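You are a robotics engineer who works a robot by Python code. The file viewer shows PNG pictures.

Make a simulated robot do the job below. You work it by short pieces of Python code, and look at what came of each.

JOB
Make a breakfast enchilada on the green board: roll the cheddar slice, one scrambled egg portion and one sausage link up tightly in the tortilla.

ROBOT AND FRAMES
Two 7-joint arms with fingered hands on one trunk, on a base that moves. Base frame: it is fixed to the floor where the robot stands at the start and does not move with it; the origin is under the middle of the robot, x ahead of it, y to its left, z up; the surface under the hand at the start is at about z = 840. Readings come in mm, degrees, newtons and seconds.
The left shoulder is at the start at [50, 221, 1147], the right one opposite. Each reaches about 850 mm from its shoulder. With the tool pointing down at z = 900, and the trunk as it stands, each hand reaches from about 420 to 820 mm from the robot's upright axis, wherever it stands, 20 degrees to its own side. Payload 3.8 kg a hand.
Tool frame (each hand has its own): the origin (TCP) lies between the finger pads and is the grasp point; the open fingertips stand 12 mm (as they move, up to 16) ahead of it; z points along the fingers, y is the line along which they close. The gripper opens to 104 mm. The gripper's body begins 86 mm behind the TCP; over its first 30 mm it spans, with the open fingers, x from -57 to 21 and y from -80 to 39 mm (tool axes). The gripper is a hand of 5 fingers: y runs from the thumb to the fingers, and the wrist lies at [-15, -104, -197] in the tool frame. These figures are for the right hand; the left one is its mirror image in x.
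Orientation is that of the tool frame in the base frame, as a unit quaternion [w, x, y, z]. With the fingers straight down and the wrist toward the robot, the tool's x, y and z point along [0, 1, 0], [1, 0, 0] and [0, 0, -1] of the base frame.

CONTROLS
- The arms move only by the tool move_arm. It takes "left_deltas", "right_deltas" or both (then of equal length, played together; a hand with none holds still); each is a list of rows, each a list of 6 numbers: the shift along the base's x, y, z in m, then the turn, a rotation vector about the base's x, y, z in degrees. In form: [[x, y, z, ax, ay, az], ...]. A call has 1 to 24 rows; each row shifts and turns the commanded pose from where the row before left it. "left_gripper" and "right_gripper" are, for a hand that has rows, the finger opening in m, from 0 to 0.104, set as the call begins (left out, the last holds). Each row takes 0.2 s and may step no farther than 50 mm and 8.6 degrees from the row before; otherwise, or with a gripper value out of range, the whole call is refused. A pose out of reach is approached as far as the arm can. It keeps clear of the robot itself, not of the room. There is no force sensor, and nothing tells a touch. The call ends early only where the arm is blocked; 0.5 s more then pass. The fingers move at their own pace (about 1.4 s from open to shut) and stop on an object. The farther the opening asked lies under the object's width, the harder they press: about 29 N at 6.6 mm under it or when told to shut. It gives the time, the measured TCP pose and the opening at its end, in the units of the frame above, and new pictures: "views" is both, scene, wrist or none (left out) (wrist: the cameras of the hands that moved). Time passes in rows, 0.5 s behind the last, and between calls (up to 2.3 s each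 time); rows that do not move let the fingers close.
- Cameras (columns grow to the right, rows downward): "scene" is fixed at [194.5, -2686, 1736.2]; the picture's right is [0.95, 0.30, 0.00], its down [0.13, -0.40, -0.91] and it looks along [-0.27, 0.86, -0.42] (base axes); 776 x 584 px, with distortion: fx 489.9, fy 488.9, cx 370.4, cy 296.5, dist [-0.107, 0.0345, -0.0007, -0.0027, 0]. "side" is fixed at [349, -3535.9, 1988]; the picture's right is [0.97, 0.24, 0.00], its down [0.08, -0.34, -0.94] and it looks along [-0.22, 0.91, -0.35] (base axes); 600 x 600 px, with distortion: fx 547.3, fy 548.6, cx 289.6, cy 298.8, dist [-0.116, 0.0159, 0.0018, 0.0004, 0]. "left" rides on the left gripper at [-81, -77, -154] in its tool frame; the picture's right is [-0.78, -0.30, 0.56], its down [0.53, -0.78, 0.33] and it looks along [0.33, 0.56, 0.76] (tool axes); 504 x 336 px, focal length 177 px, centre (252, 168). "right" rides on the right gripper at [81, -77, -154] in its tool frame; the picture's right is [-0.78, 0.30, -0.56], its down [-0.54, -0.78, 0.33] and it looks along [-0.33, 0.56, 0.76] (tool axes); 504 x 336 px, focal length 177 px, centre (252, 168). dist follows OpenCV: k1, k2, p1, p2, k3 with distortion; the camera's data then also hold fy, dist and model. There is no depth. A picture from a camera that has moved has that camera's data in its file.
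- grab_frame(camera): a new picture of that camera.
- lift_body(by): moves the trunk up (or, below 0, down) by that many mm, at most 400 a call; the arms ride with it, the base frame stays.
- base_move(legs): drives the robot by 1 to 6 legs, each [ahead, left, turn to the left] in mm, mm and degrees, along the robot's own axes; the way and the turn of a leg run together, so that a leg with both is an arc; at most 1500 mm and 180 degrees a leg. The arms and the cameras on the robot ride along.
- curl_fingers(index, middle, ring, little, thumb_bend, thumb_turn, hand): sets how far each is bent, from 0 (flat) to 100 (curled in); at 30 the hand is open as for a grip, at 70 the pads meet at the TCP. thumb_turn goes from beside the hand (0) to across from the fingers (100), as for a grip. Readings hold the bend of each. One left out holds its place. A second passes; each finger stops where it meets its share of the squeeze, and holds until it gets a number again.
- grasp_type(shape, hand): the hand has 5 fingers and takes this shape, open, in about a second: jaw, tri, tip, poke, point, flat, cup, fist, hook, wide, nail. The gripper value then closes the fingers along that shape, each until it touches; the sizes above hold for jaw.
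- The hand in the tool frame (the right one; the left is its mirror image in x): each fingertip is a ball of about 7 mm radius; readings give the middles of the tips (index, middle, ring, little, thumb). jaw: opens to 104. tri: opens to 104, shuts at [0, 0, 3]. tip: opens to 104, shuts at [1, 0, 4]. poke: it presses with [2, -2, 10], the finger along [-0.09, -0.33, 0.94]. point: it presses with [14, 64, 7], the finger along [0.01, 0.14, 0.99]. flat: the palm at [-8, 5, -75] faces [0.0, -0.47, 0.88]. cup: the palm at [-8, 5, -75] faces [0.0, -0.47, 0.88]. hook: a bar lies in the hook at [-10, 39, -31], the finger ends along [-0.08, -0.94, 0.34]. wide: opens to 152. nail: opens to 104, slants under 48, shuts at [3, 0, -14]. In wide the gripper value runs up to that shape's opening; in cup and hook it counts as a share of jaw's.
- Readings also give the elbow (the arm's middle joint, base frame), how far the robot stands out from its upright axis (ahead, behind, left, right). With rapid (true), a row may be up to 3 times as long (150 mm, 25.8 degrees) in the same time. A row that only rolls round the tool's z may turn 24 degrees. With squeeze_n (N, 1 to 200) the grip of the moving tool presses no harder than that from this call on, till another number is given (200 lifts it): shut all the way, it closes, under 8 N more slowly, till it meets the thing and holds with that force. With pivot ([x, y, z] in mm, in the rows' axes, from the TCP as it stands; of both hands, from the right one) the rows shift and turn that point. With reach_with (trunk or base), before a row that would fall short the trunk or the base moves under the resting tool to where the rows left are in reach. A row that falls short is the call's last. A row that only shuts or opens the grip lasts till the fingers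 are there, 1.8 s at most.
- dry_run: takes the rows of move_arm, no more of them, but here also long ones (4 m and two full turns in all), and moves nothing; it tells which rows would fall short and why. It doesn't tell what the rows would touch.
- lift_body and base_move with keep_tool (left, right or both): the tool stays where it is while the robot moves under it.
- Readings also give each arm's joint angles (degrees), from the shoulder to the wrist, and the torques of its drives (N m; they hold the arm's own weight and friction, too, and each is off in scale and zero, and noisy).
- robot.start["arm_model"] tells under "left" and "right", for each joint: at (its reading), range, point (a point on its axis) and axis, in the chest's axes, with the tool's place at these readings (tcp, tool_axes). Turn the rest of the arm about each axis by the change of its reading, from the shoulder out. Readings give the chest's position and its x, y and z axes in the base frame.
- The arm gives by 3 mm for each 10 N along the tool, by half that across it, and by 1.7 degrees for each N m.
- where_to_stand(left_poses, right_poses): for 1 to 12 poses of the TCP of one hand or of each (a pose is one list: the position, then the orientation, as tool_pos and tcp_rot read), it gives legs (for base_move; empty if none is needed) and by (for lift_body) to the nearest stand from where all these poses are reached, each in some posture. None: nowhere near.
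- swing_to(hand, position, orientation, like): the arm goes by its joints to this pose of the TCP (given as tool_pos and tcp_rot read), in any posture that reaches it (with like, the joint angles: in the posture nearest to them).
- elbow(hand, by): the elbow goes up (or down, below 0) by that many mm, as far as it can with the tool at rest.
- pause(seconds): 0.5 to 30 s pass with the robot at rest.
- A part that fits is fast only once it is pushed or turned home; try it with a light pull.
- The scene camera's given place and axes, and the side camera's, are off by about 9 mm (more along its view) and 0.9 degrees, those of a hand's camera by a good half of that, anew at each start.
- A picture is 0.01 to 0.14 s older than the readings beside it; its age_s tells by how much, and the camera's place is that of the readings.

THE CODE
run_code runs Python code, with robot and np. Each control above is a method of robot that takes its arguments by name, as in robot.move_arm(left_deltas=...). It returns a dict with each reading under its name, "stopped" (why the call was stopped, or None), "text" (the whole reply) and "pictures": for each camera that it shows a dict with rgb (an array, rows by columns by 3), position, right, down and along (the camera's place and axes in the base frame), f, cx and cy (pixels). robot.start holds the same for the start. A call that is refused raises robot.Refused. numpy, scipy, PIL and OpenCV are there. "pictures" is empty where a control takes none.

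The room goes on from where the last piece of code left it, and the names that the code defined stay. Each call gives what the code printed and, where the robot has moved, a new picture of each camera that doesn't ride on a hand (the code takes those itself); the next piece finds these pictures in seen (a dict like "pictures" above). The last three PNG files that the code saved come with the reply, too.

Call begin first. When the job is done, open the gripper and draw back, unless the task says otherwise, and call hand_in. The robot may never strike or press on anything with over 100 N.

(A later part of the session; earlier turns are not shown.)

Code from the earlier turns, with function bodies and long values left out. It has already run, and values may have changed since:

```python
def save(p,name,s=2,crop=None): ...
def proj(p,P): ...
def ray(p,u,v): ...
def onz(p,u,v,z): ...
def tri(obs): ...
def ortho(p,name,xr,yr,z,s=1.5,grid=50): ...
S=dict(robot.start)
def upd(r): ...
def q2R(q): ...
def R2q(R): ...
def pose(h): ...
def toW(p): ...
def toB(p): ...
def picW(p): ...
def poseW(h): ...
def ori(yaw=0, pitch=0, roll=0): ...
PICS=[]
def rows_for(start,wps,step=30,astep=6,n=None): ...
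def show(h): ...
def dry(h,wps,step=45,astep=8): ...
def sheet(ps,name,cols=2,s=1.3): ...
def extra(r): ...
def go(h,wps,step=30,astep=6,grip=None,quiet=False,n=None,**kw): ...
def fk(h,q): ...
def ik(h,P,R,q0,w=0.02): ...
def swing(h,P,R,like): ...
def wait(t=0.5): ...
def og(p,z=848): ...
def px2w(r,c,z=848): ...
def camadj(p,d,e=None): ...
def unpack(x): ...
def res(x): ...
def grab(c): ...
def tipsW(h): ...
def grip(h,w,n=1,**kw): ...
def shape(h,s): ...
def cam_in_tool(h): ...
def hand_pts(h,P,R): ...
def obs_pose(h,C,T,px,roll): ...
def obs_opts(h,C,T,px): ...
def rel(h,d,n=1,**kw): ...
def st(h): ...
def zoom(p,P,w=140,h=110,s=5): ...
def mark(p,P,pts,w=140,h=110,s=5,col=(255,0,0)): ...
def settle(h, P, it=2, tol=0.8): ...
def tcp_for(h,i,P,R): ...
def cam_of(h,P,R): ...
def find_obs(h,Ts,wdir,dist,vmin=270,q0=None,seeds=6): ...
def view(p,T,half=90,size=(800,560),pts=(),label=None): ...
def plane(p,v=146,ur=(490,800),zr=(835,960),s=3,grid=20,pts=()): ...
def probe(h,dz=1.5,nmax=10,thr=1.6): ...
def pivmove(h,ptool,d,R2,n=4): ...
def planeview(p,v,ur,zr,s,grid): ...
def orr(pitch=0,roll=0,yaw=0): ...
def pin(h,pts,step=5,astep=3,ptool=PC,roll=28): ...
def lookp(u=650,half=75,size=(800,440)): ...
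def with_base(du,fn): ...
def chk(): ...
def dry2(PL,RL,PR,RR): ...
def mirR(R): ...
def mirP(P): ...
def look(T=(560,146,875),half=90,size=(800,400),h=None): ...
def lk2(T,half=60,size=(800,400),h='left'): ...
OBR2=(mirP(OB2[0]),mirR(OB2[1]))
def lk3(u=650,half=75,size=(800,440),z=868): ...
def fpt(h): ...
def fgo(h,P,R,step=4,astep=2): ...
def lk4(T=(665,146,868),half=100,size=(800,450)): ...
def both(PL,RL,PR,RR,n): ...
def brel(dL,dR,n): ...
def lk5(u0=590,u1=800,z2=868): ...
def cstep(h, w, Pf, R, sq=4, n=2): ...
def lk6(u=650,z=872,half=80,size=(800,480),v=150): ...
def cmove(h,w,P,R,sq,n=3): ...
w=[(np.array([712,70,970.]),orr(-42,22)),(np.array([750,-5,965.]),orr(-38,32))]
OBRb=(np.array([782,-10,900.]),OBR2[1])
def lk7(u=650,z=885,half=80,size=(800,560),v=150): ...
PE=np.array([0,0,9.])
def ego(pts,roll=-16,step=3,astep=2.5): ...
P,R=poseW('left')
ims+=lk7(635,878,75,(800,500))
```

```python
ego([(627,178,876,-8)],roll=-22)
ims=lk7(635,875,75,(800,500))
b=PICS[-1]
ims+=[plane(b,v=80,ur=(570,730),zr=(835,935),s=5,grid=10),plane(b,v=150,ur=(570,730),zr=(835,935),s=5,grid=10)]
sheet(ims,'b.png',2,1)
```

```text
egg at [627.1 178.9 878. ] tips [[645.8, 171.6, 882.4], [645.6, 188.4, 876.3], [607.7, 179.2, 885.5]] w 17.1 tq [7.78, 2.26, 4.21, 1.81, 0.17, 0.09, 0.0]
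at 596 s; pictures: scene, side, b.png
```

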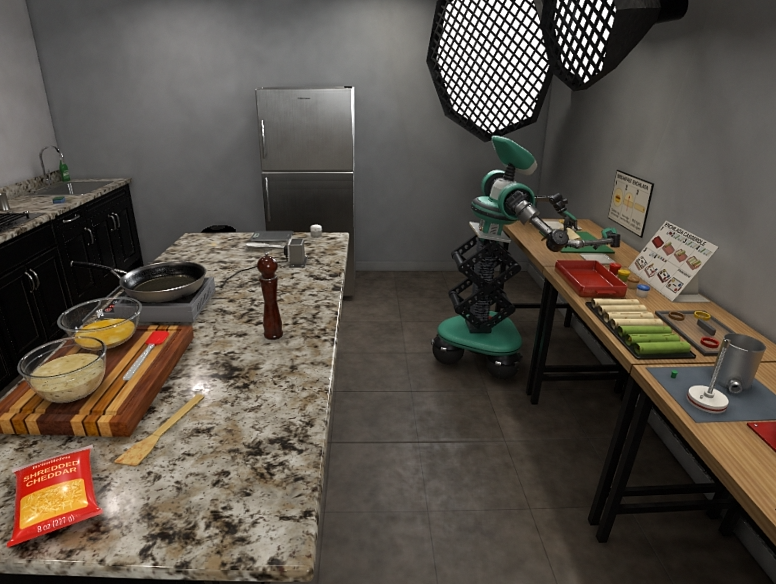

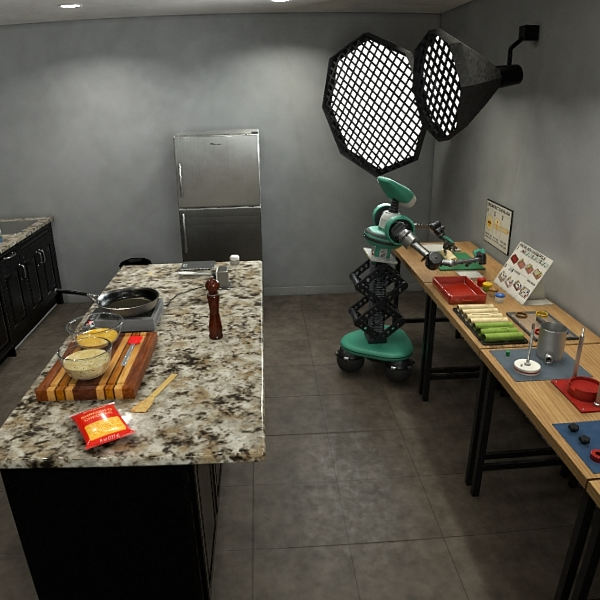

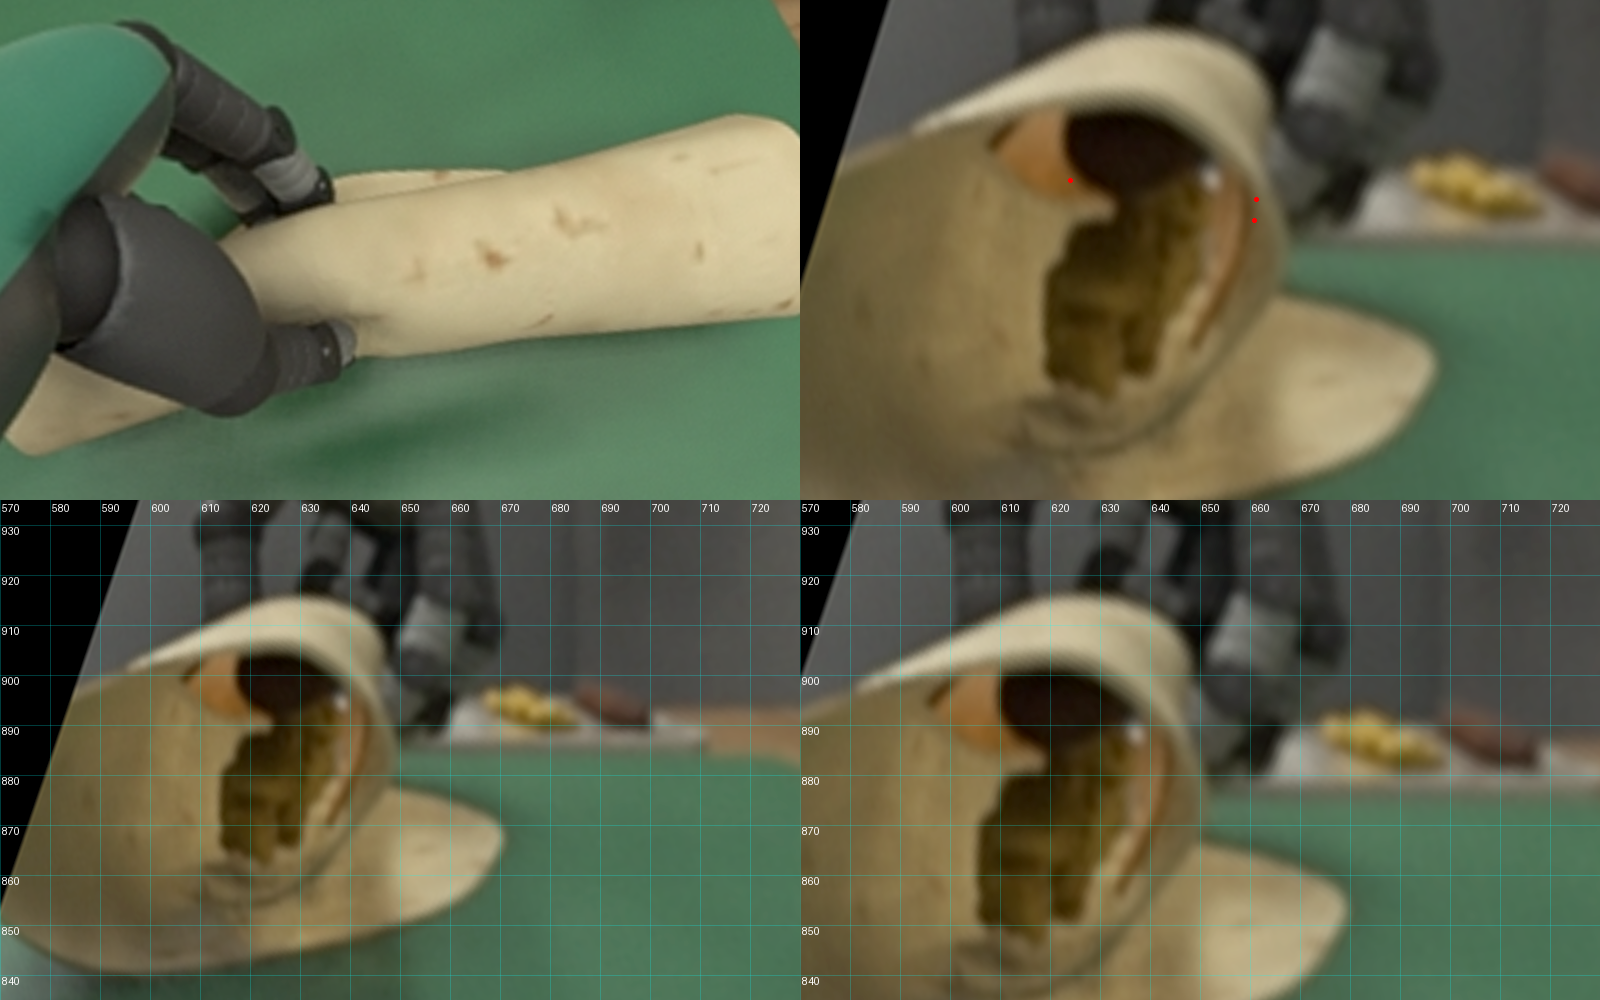

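```python
ego([(627,178,883,-8)],roll=-22)
Rp=orr(-42,8)
w=[(np.array([775,-10,950.]),OBR2[1]),(np.array([740,40,950.]),orr(-40,22))]
dry('right',w+[(np.array([705,115,920.]),Rp),(np.array([672,132,868.]),Rp)])
go('right',w,step=20,astep=5)
shape('right','tri'); grip('right',6,squeeze_n=20); print(S['right_fingertips'])
go('right',(np.array([705,118,915.]),Rp),step=15,astep=4)
a=grab('left');b=grab('right')
sheet([a,b],'a.png',2,1.6)
sheet([ortho(a,None,(560,760),(0,290),852,2.75,grid=20),ortho(b,None,(560,760),(0,290),852,2.75,grid=20)],'b.png',2,1)
```

```text
egg at [626.2 179.8 882.3] tips [[644.9, 172.5, 886.5], [644.7, 189.3, 880.5], [605.3, 180.5, 890.1]] w 17.0 tq [11.14, 1.77, 7.51, 1.97, -0.19, 0.75, 0.13]
every row is in reach
right fingertips at the last pose, as now bent (base frame): [[635.0, 334.0, 913.0], [637.0, 319.0, 913.0], [640.0, 304.0, 916.0], [645.0, 292.0, 918.0], [622.0, 350.0, 870.0]]
right pos [737.2  41.8 948. ] err [-2.8  1.8 -2. ] rot err [ 0.2 -0.  -0.1] grip 0.0 q [89.1, 26.0, -66.4, 57.6, 87.9, -93.2, 44.3] elb [ 473. -177. 1100.]
[[8.4, 7.1, 3.5], [-8.9, 8.2, 3.3], [-24.9, -6.6, -56.2], [-36.8, -7.6, -61.8], [0.5, -8.5, 1.4]]
right pos [703.2 119.4 913.6] err [-1.8  1.4 -1.4] rot err [-0.1 -0.1 -0.4] grip 4.8 q [91.1, 14.1, -74.8, 56.8, 83.9, -95.8, 47.2] elb [ 489. -116. 1099.]
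at 611 s; pictures: scene, side, a.png, b.png
```

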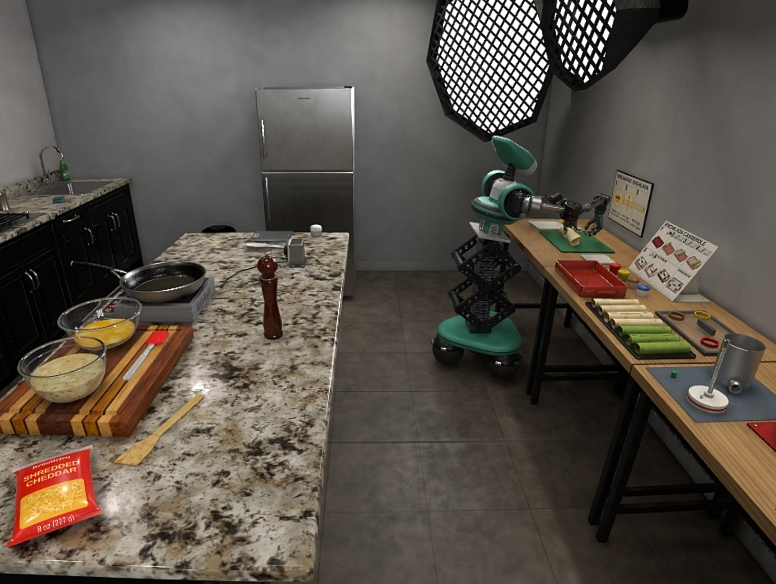

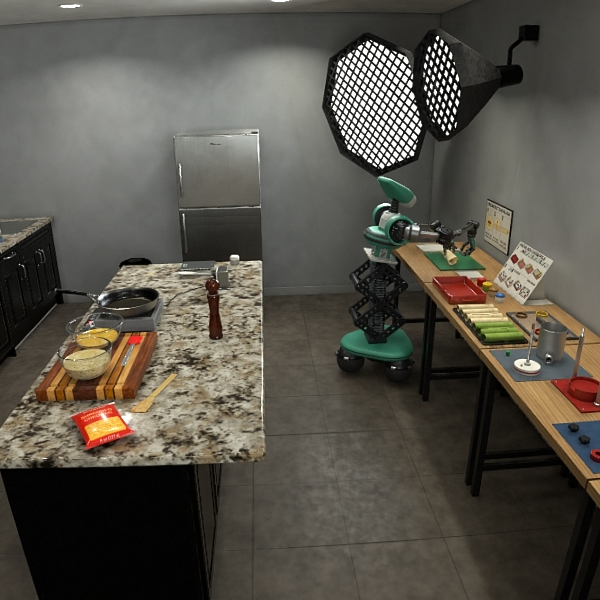

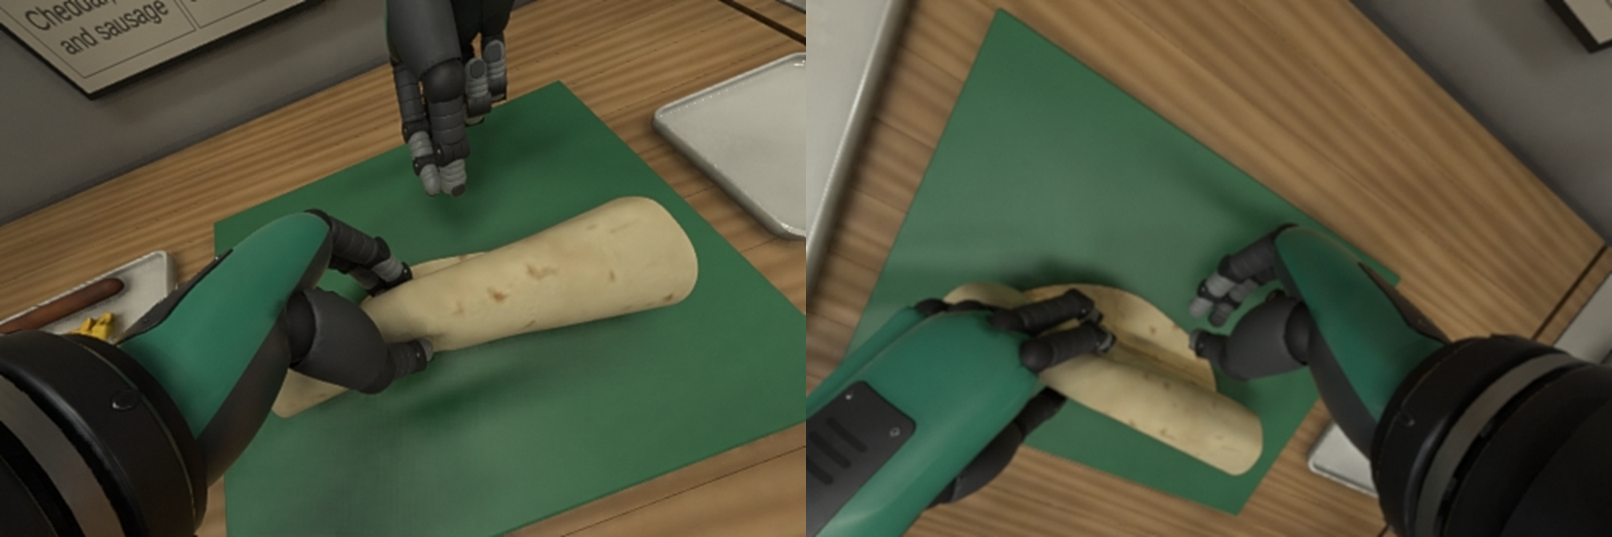

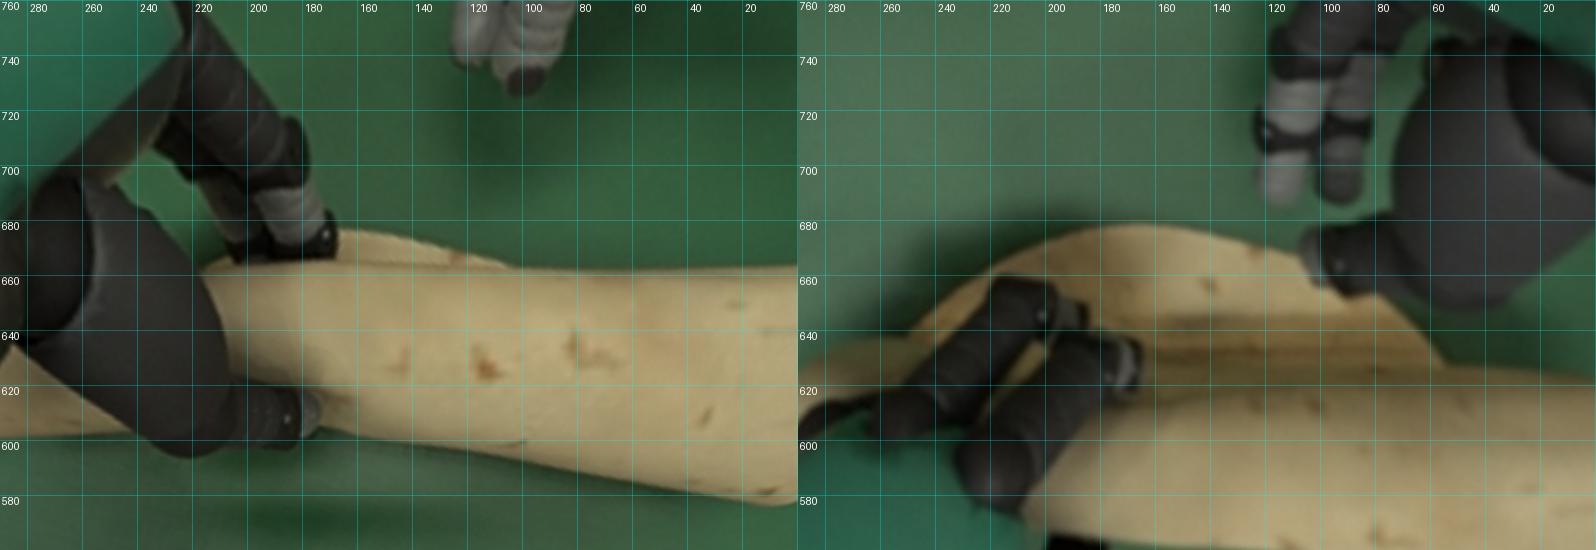

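```python
ego([(624,178,883,0)],roll=-22)
Rp=orr(-38,8)
def mgo(P,R=None,step=4):
    R=Rp if R is None else R
    go('right',(tcp_for('right',1,P,R),R),step=step,quiet=True)
    print('tips',np.round(tipsW('right')[[0,1,4]],1).tolist(),'tq',S['right_joint torques'],'| L',S['left_joint torques'])
mgo((680,130,885),step=10)
mgo((664,130,870))
ims=lk4((655,140,865),half=90)
mgo((661,130,865),step=2)
mgo((661,130,863),step=2)
ims+=lk4((655,140,865),half=90)
sheet(ims,'b.png',2,1)
```

```text
egg at [623.1 179.  883.8] tips [[641.1, 171.7, 890.6], [641.7, 188.5, 884.5], [601.4, 179.7, 888.5]] w 17.0 tq [9.99, 2.22, 6.67, 2.02, -0.55, 0.62, 0.16]
tips [[678.4, 148.2, 884.9], [677.5, 130.4, 882.6], [662.5, 139.4, 897.0]] tq [17.24, 0.11, 7.91, 0.5, -0.11, 0.06, -0.17] | L [10.95, 1.52, 7.14, 1.85, -0.5, 0.65, 0.13]
tips [[663.1, 148.8, 871.6], [662.2, 131.0, 869.3], [647.2, 140.0, 883.7]] tq [15.85, 0.2, 8.44, 0.7, 0.01, -0.09, -0.15] | L [10.85, 1.4, 7.09, 2.06, -0.52, 0.63, 0.11]
tips [[659.1, 147.3, 865.8], [658.1, 129.5, 863.6], [643.1, 138.6, 878.0]] tq [16.05, -0.73, 8.2, 0.73, -0.06, 0.03, -0.15] | L [10.59, 1.36, 6.84, 1.77, -0.55, 0.7, 0.15]
tips [[658.7, 147.7, 863.6], [657.9, 129.9, 861.3], [642.8, 138.9, 875.7]] tq [15.88, 0.07, 7.91, 0.84, 0.01, -0.08, -0.16] | L [10.84, 1.49, 7.35, 1.85, -0.57, 0.72, 0.14]
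at 617 s; pictures: scene, side, b.png
```

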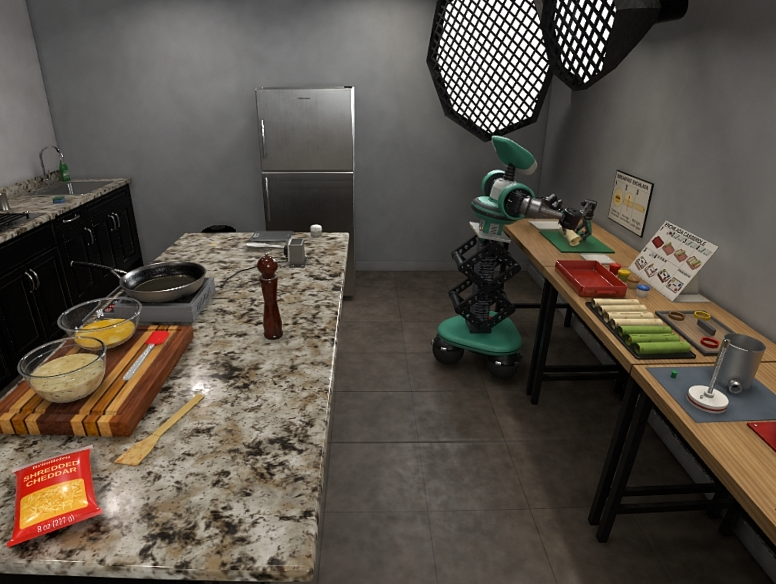

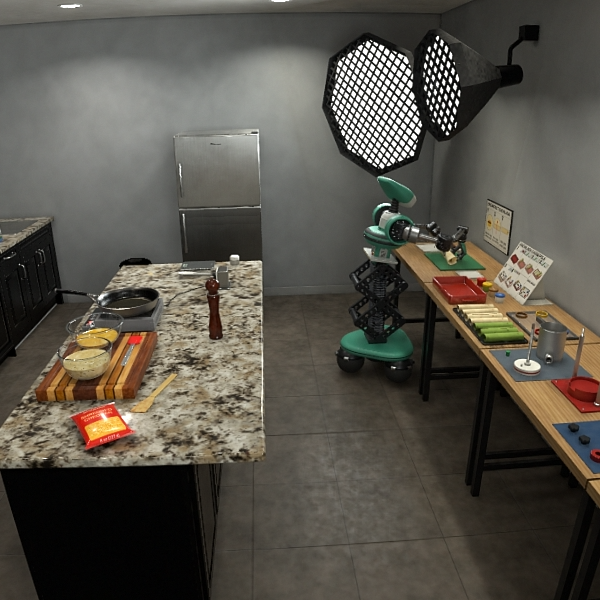

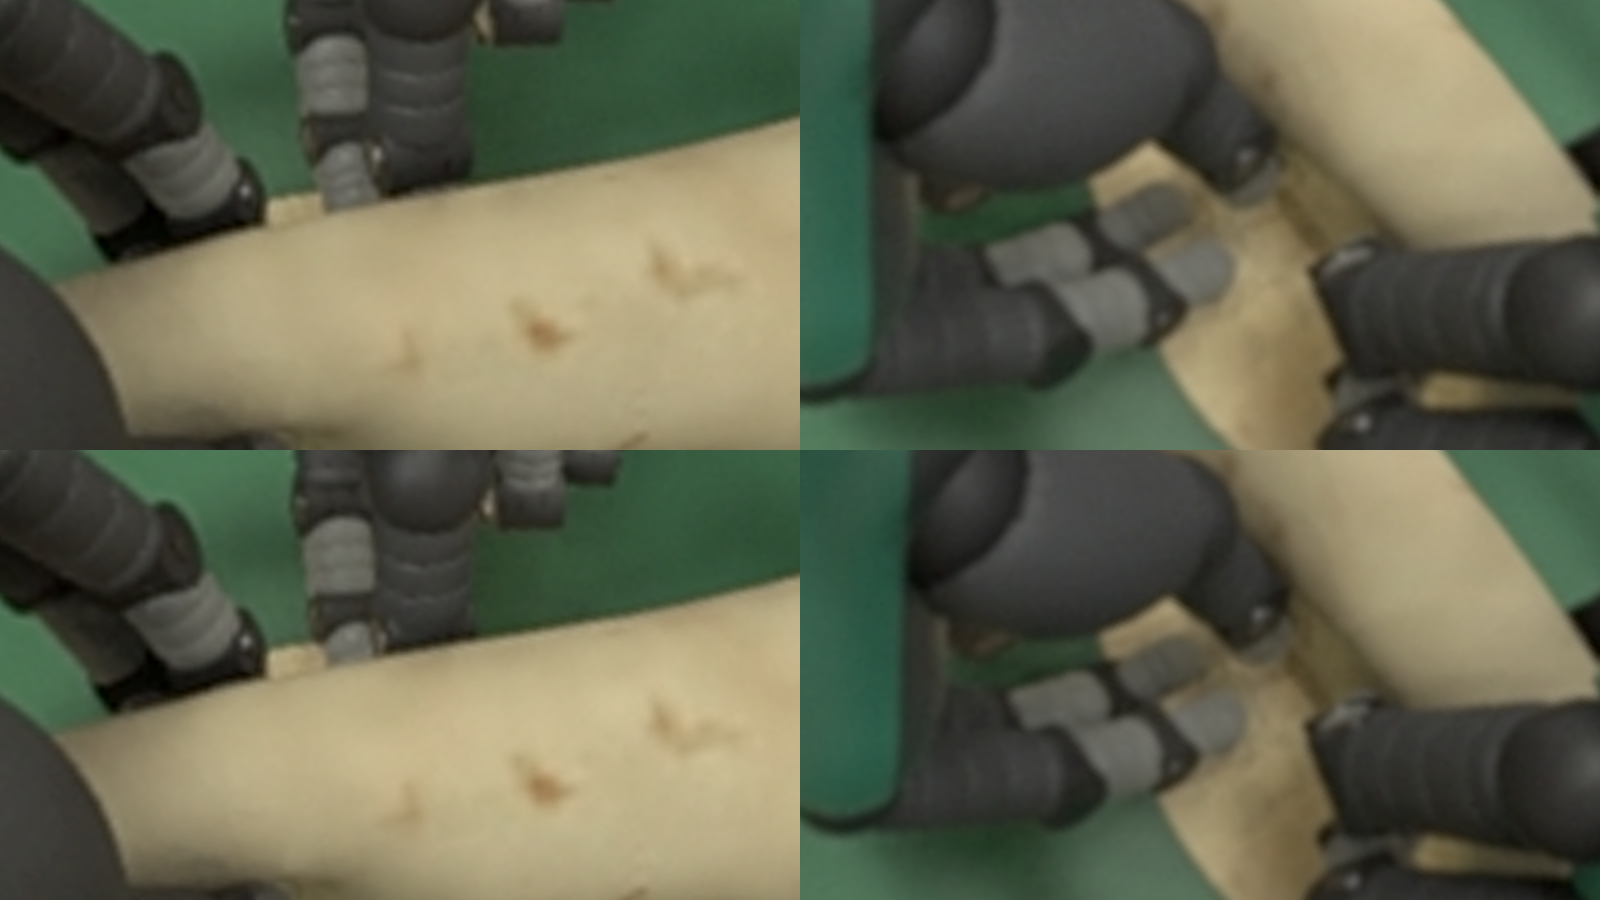

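```python
for k in range(5):
    rel('right',(0.3,0,-1.3))
    tq=S['right_joint torques']; print(np.round(tipsW('right')[[0,1]],1).tolist(),tq)
    if tq[0]<14.6 and tq[2]<7.2: break
```

```text
[[659.9, 148.9, 863.3], [658.5, 131.1, 862.3]] [15.8, 0.02, 7.77, 0.59, -0.06, -0.06, -0.15]
[[659.8, 148.7, 863.0], [657.2, 132.3, 861.4]] [15.05, -0.73, 7.33, 0.45, -0.03, 0.14, -0.16]
[[661.0, 148.4, 862.8], [658.5, 130.0, 862.1]] [14.65, 0.21, 6.64, -0.03, -0.26, -0.07, -0.17]
[[661.6, 149.7, 861.9], [659.2, 131.2, 861.2]] [13.06, -0.3, 5.67, -0.39, -0.44, 0.05, -0.2]
at 619 s; pictures: scene, side
```

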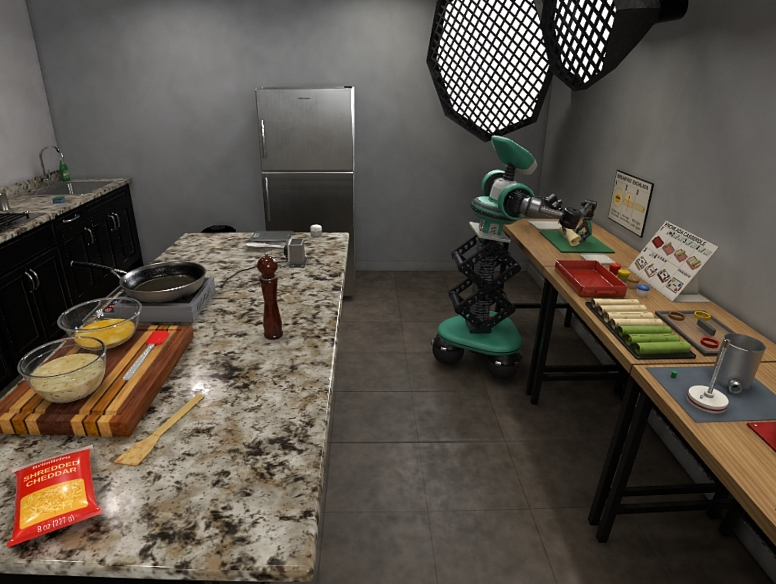

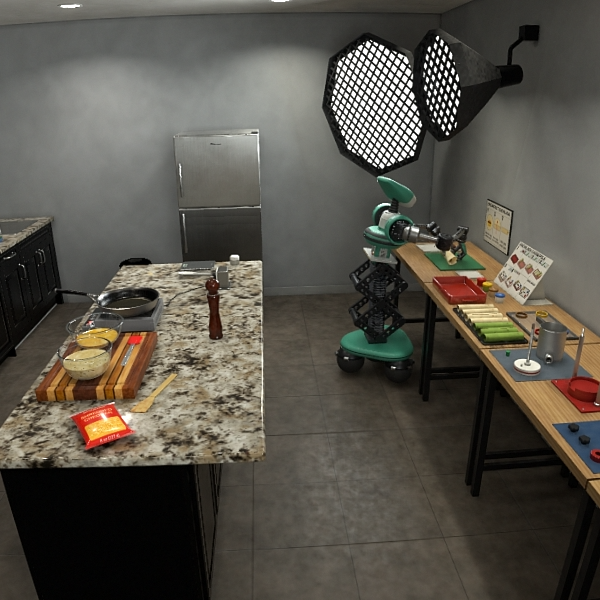

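```python
def lk8(u0=540,u1=700):
    a=grab('left');b=grab('right')
    return [ortho(a,None,(u0,u1),(0,290),870,2.75,grid=20),ortho(b,None,(u0,u1),(0,290),852,2.75,grid=20)]
ims=lk8()
ego([(618,178,883,0)],roll=-22)
ego([(612,178,883,0)],roll=-22)
ims+=lk8(); print(S['right_joint torques'])
sheet(ims,'b.png',2,1)
```

```text
egg at [617.3 178.  881.9] tips [[635.2, 170.7, 888.7], [635.9, 187.5, 882.6], [597.2, 179.0, 886.8]] w 17.0 tq [10.5, 1.23, 6.48, 2.06, -0.48, 0.68, 0.11]
egg at [612.  177.6 881.4] tips [[630.0, 170.4, 888.2], [630.6, 187.2, 882.1], [591.9, 178.7, 886.3]] w 17.0 tq [9.86, 1.81, 6.83, 2.38, -0.41, 0.58, 0.18]
[13.12, -0.13, 5.65, -0.53, -0.61, 0.46, -0.14]
at 622 s; pictures: scene, side, b.png
```

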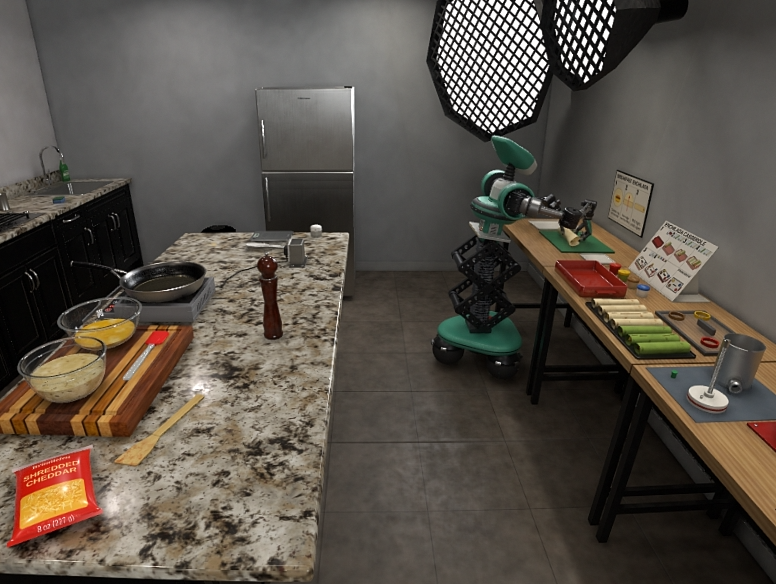

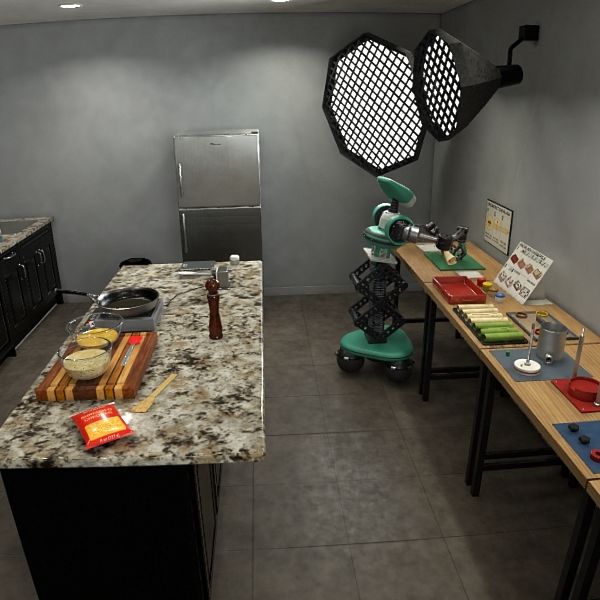

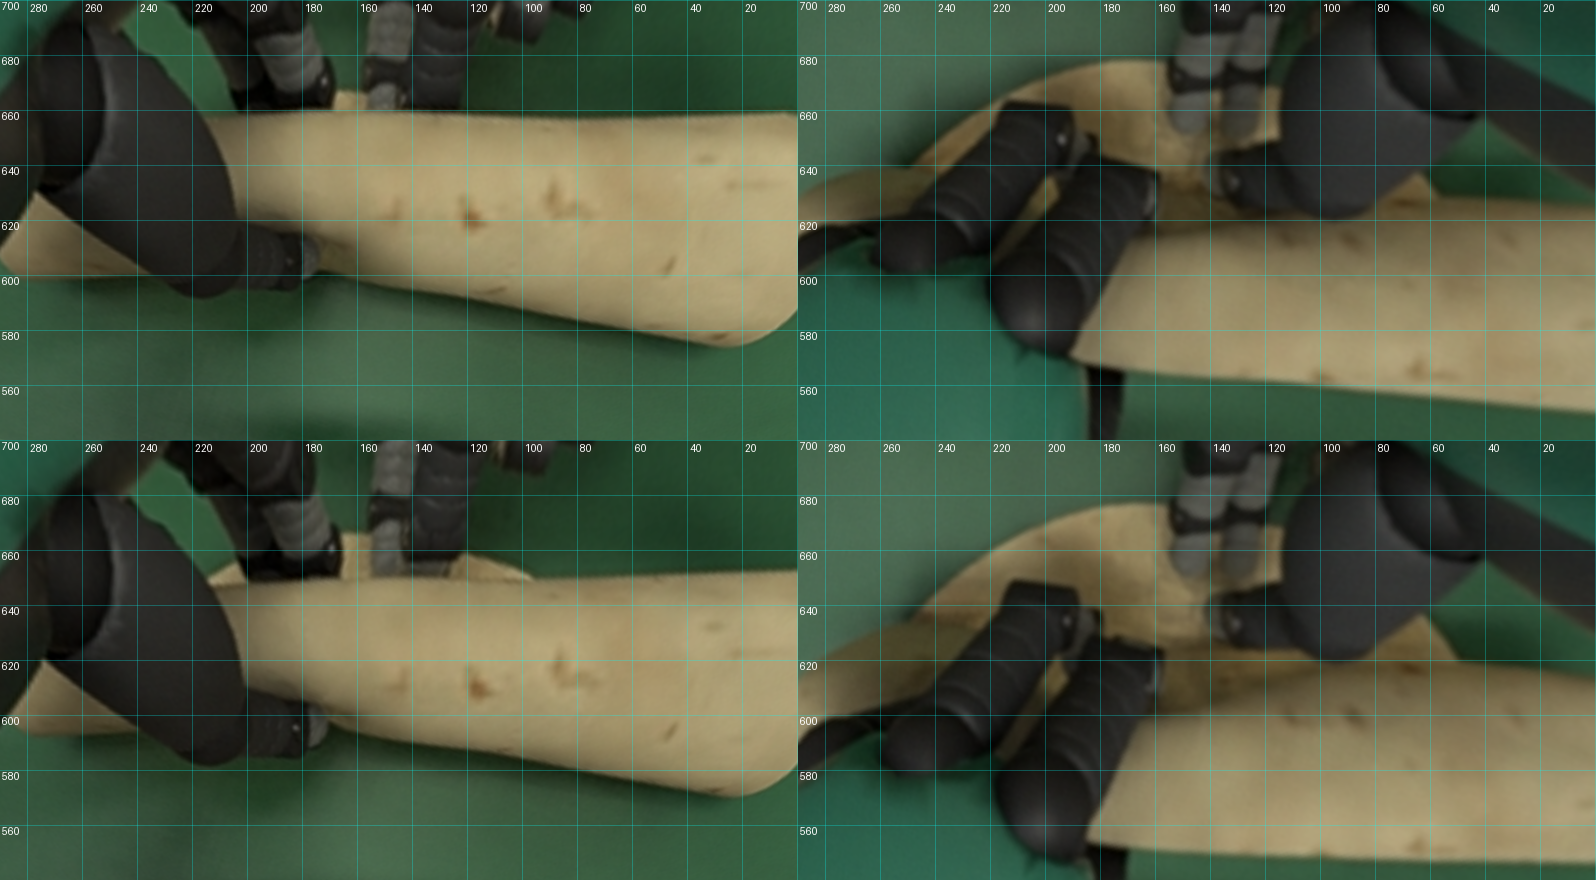

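```python
a=grab('left');b=grab('right')
sheet([view(a,(620,120,880),130,(800,560)),view(b,(625,130,865),100,(800,560))],'b.png',2,1); sheet([a,b],'a.png',2,1.6); st('left'); st('right')
```

```text
cmd [612.  181.4 891.3] pos [612.  181.  889.7] w 17.0 tipz [881.2 875.1 934.2 934.1 879.3] tq [9.86, 1.81, 6.83, 2.38, -0.41, 0.58, 0.18]
cmd [657.2 138.6 868.2] pos [655.2 140.5 871.5] w 5.2 tipz [856.4 855.5 908.9 912.7 868.4] tq [13.12, -0.13, 5.65, -0.53, -0.61, 0.46, -0.14]
at 622 s; pictures: b.png, a.png
```

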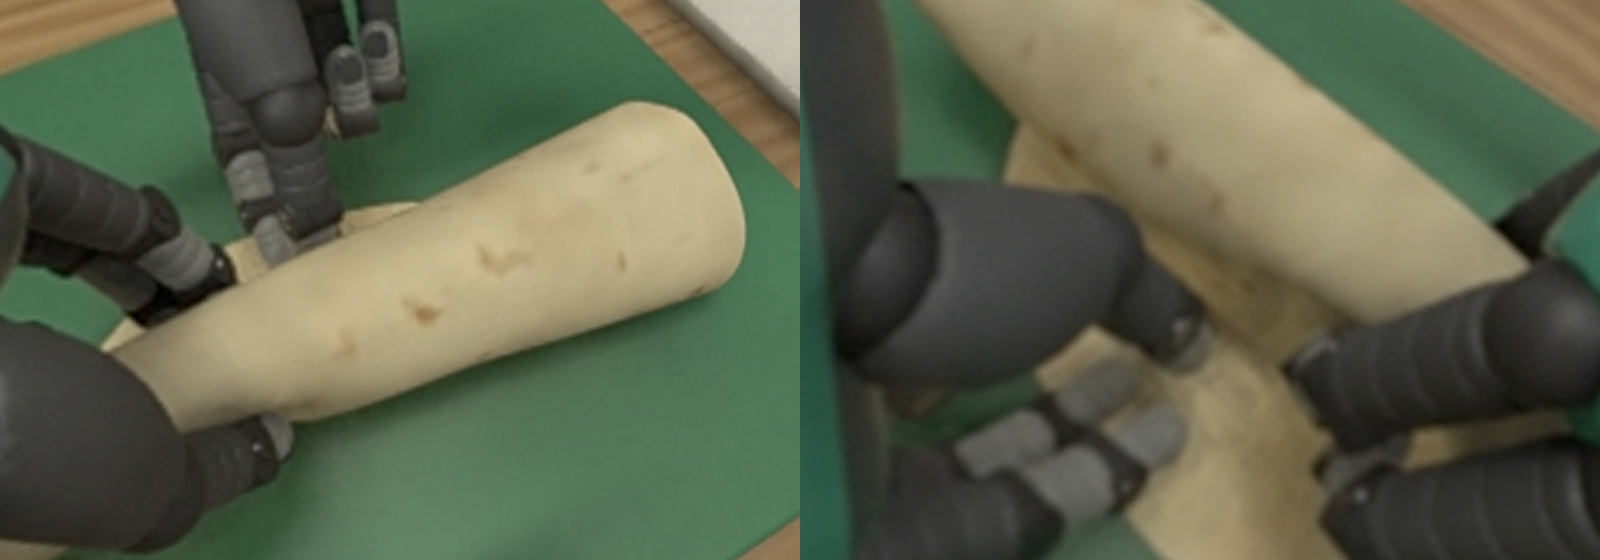

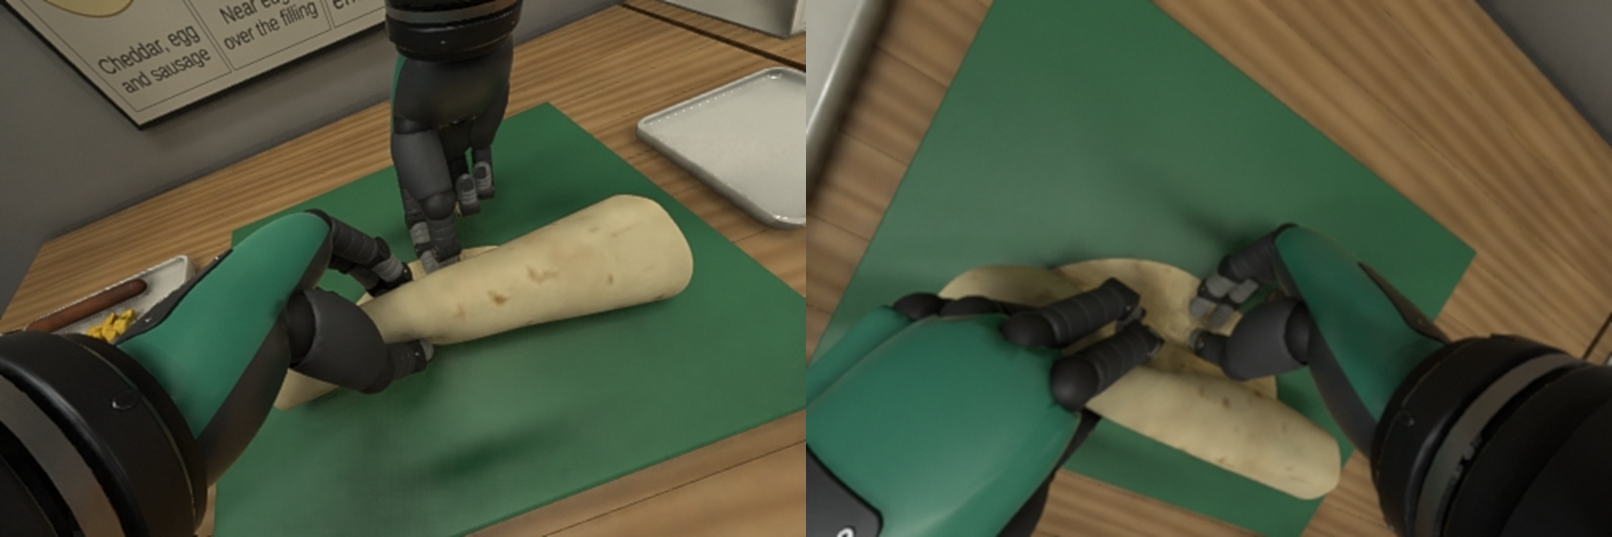

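```python
ego([(612,178,887,0)],roll=-22); print(S['right_joint torques'])
ims=lk8()
ego([(608,178,886,0)],roll=-22); print(S['right_joint torques'])
ego([(604,178,885,0)],roll=-22); print(S['right_joint torques'])
ims+=lk8()
sheet(ims,'b.png',2,1)
```

```text
egg at [612.1 177.7 886.2] tips [[630.1, 170.4, 893.0], [630.8, 187.2, 886.9], [592.0, 179.6, 891.0]] w 17.1 tq [11.02, 0.84, 7.17, 2.29, -0.44, 0.62, 0.18]
[12.96, -0.18, 5.59, -0.64, -0.67, 0.5, -0.14]
egg at [606.8 178.7 884.6] tips [[624.8, 171.4, 891.4], [625.4, 188.3, 885.3], [586.7, 180.6, 889.4]] w 17.1 tq [10.52, 1.71, 6.91, 2.16, -0.44, 0.63, 0.08]
[12.93, -0.15, 5.56, -0.61, -0.7, 0.5, -0.15]
egg at [603.3 178.6 884. ] tips [[621.3, 171.3, 890.8], [621.9, 188.2, 884.7], [583.2, 180.6, 888.8]] w 17.1 tq [9.78, 0.99, 6.49, 2.35, -0.45, 0.54, 0.12]
[12.74, 0.22, 5.32, -0.96, -0.89, 0.27, -0.21]
at 625 s; pictures: scene, side, b.png
```

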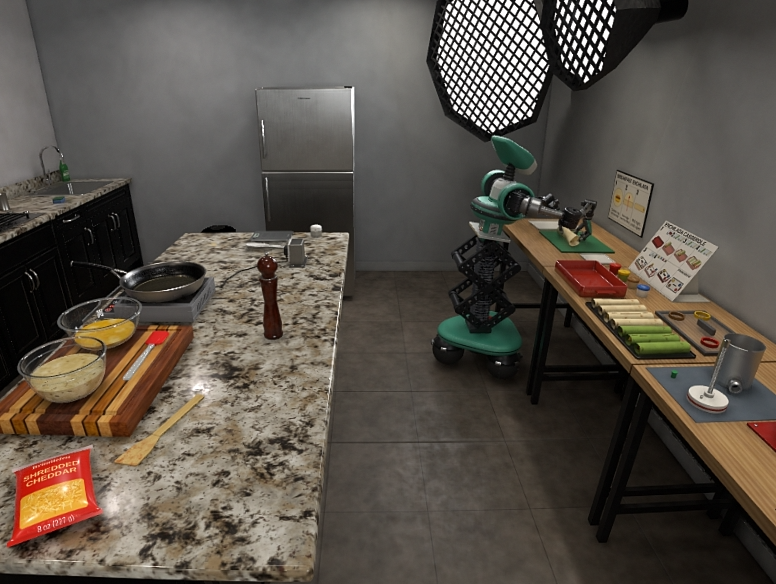

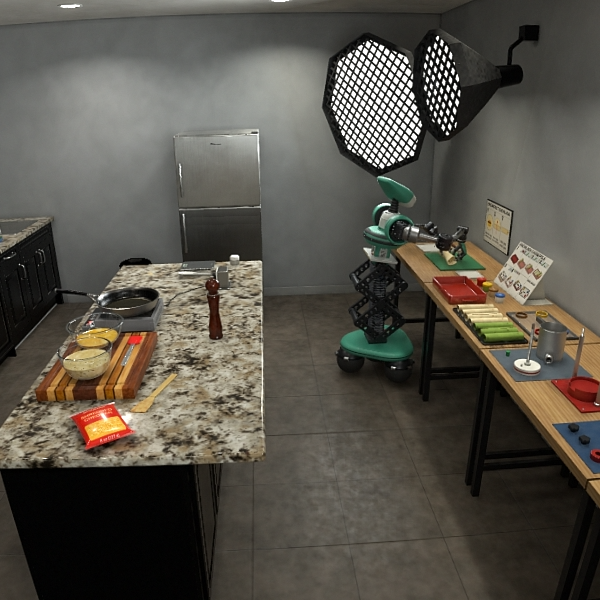

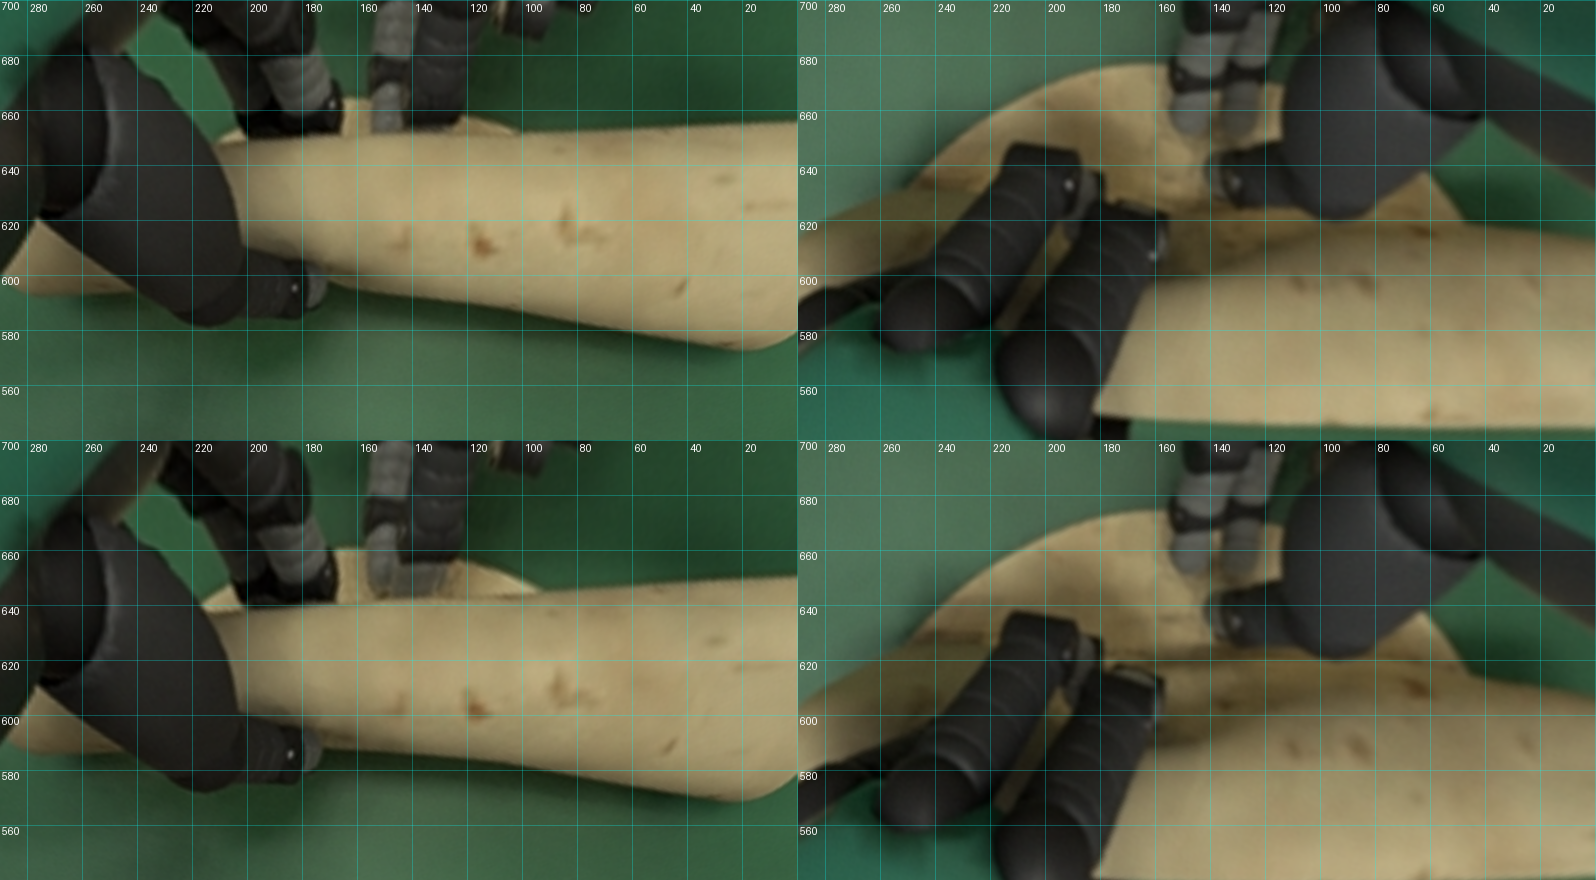

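```python
ego([(602,178,880,0)],roll=-22); print(S['right_joint torques'])
rel('right',(0,0,6),n=2)
go('right',(np.array([705,110,915.]),Rp),step=12,quiet=True)
go('right',(np.array([735,0,945.]),orr(-38,30)),step=20,astep=5,quiet=True)
shape('right','fist')
OBRc=(np.array([755,-12,898.]),OBR2[1])
go('right',[(np.array([750,-12,945.]),OBR2[1]),OBRc],step=20,astep=5)
def lk9(u=615,z=875):
    ims=lk7(u,z,75,(800,500)); b=PICS[-1]
    return ims+[plane(b,v=80,ur=(u-70,u+90),zr=(835,935),s=5,grid=10),ortho(PICS[-2],None,(u-80,u+100),(0,290),870,2.75,grid=20)]
sheet(lk9(),'b.png',2,1); st('left')
```

```text
egg at [601.6 177.3 879.2] tips [[619.5, 170.0, 886.0], [620.2, 186.9, 880.0], [581.5, 179.2, 883.9]] w 17.1 tq [8.98, 1.89, 6.26, 2.42, -0.34, 0.64, 0.15]
[12.51, -0.32, 5.14, -0.85, -0.61, 0.15, -0.21]
right pos [753.1 -11.6 896.6] err [-1.9  0.4 -1.4] rot err [0.1 0.1 0. ] grip 0.0 q [45.4, 39.7, -28.9, 72.7, 127.0, -64.1, -109.4] elb [ 358. -248.  958.]
cmd [602.  181.4 888.3] pos [601.3 181.3 886.7] w 16.7 tipz [878.2 872.1 931.3 931.2 875.9] tq [10.12, 1.73, 6.77, 2.09, -0.53, 0.7, 0.13]
at 640 s; pictures: scene, side, b.png
```

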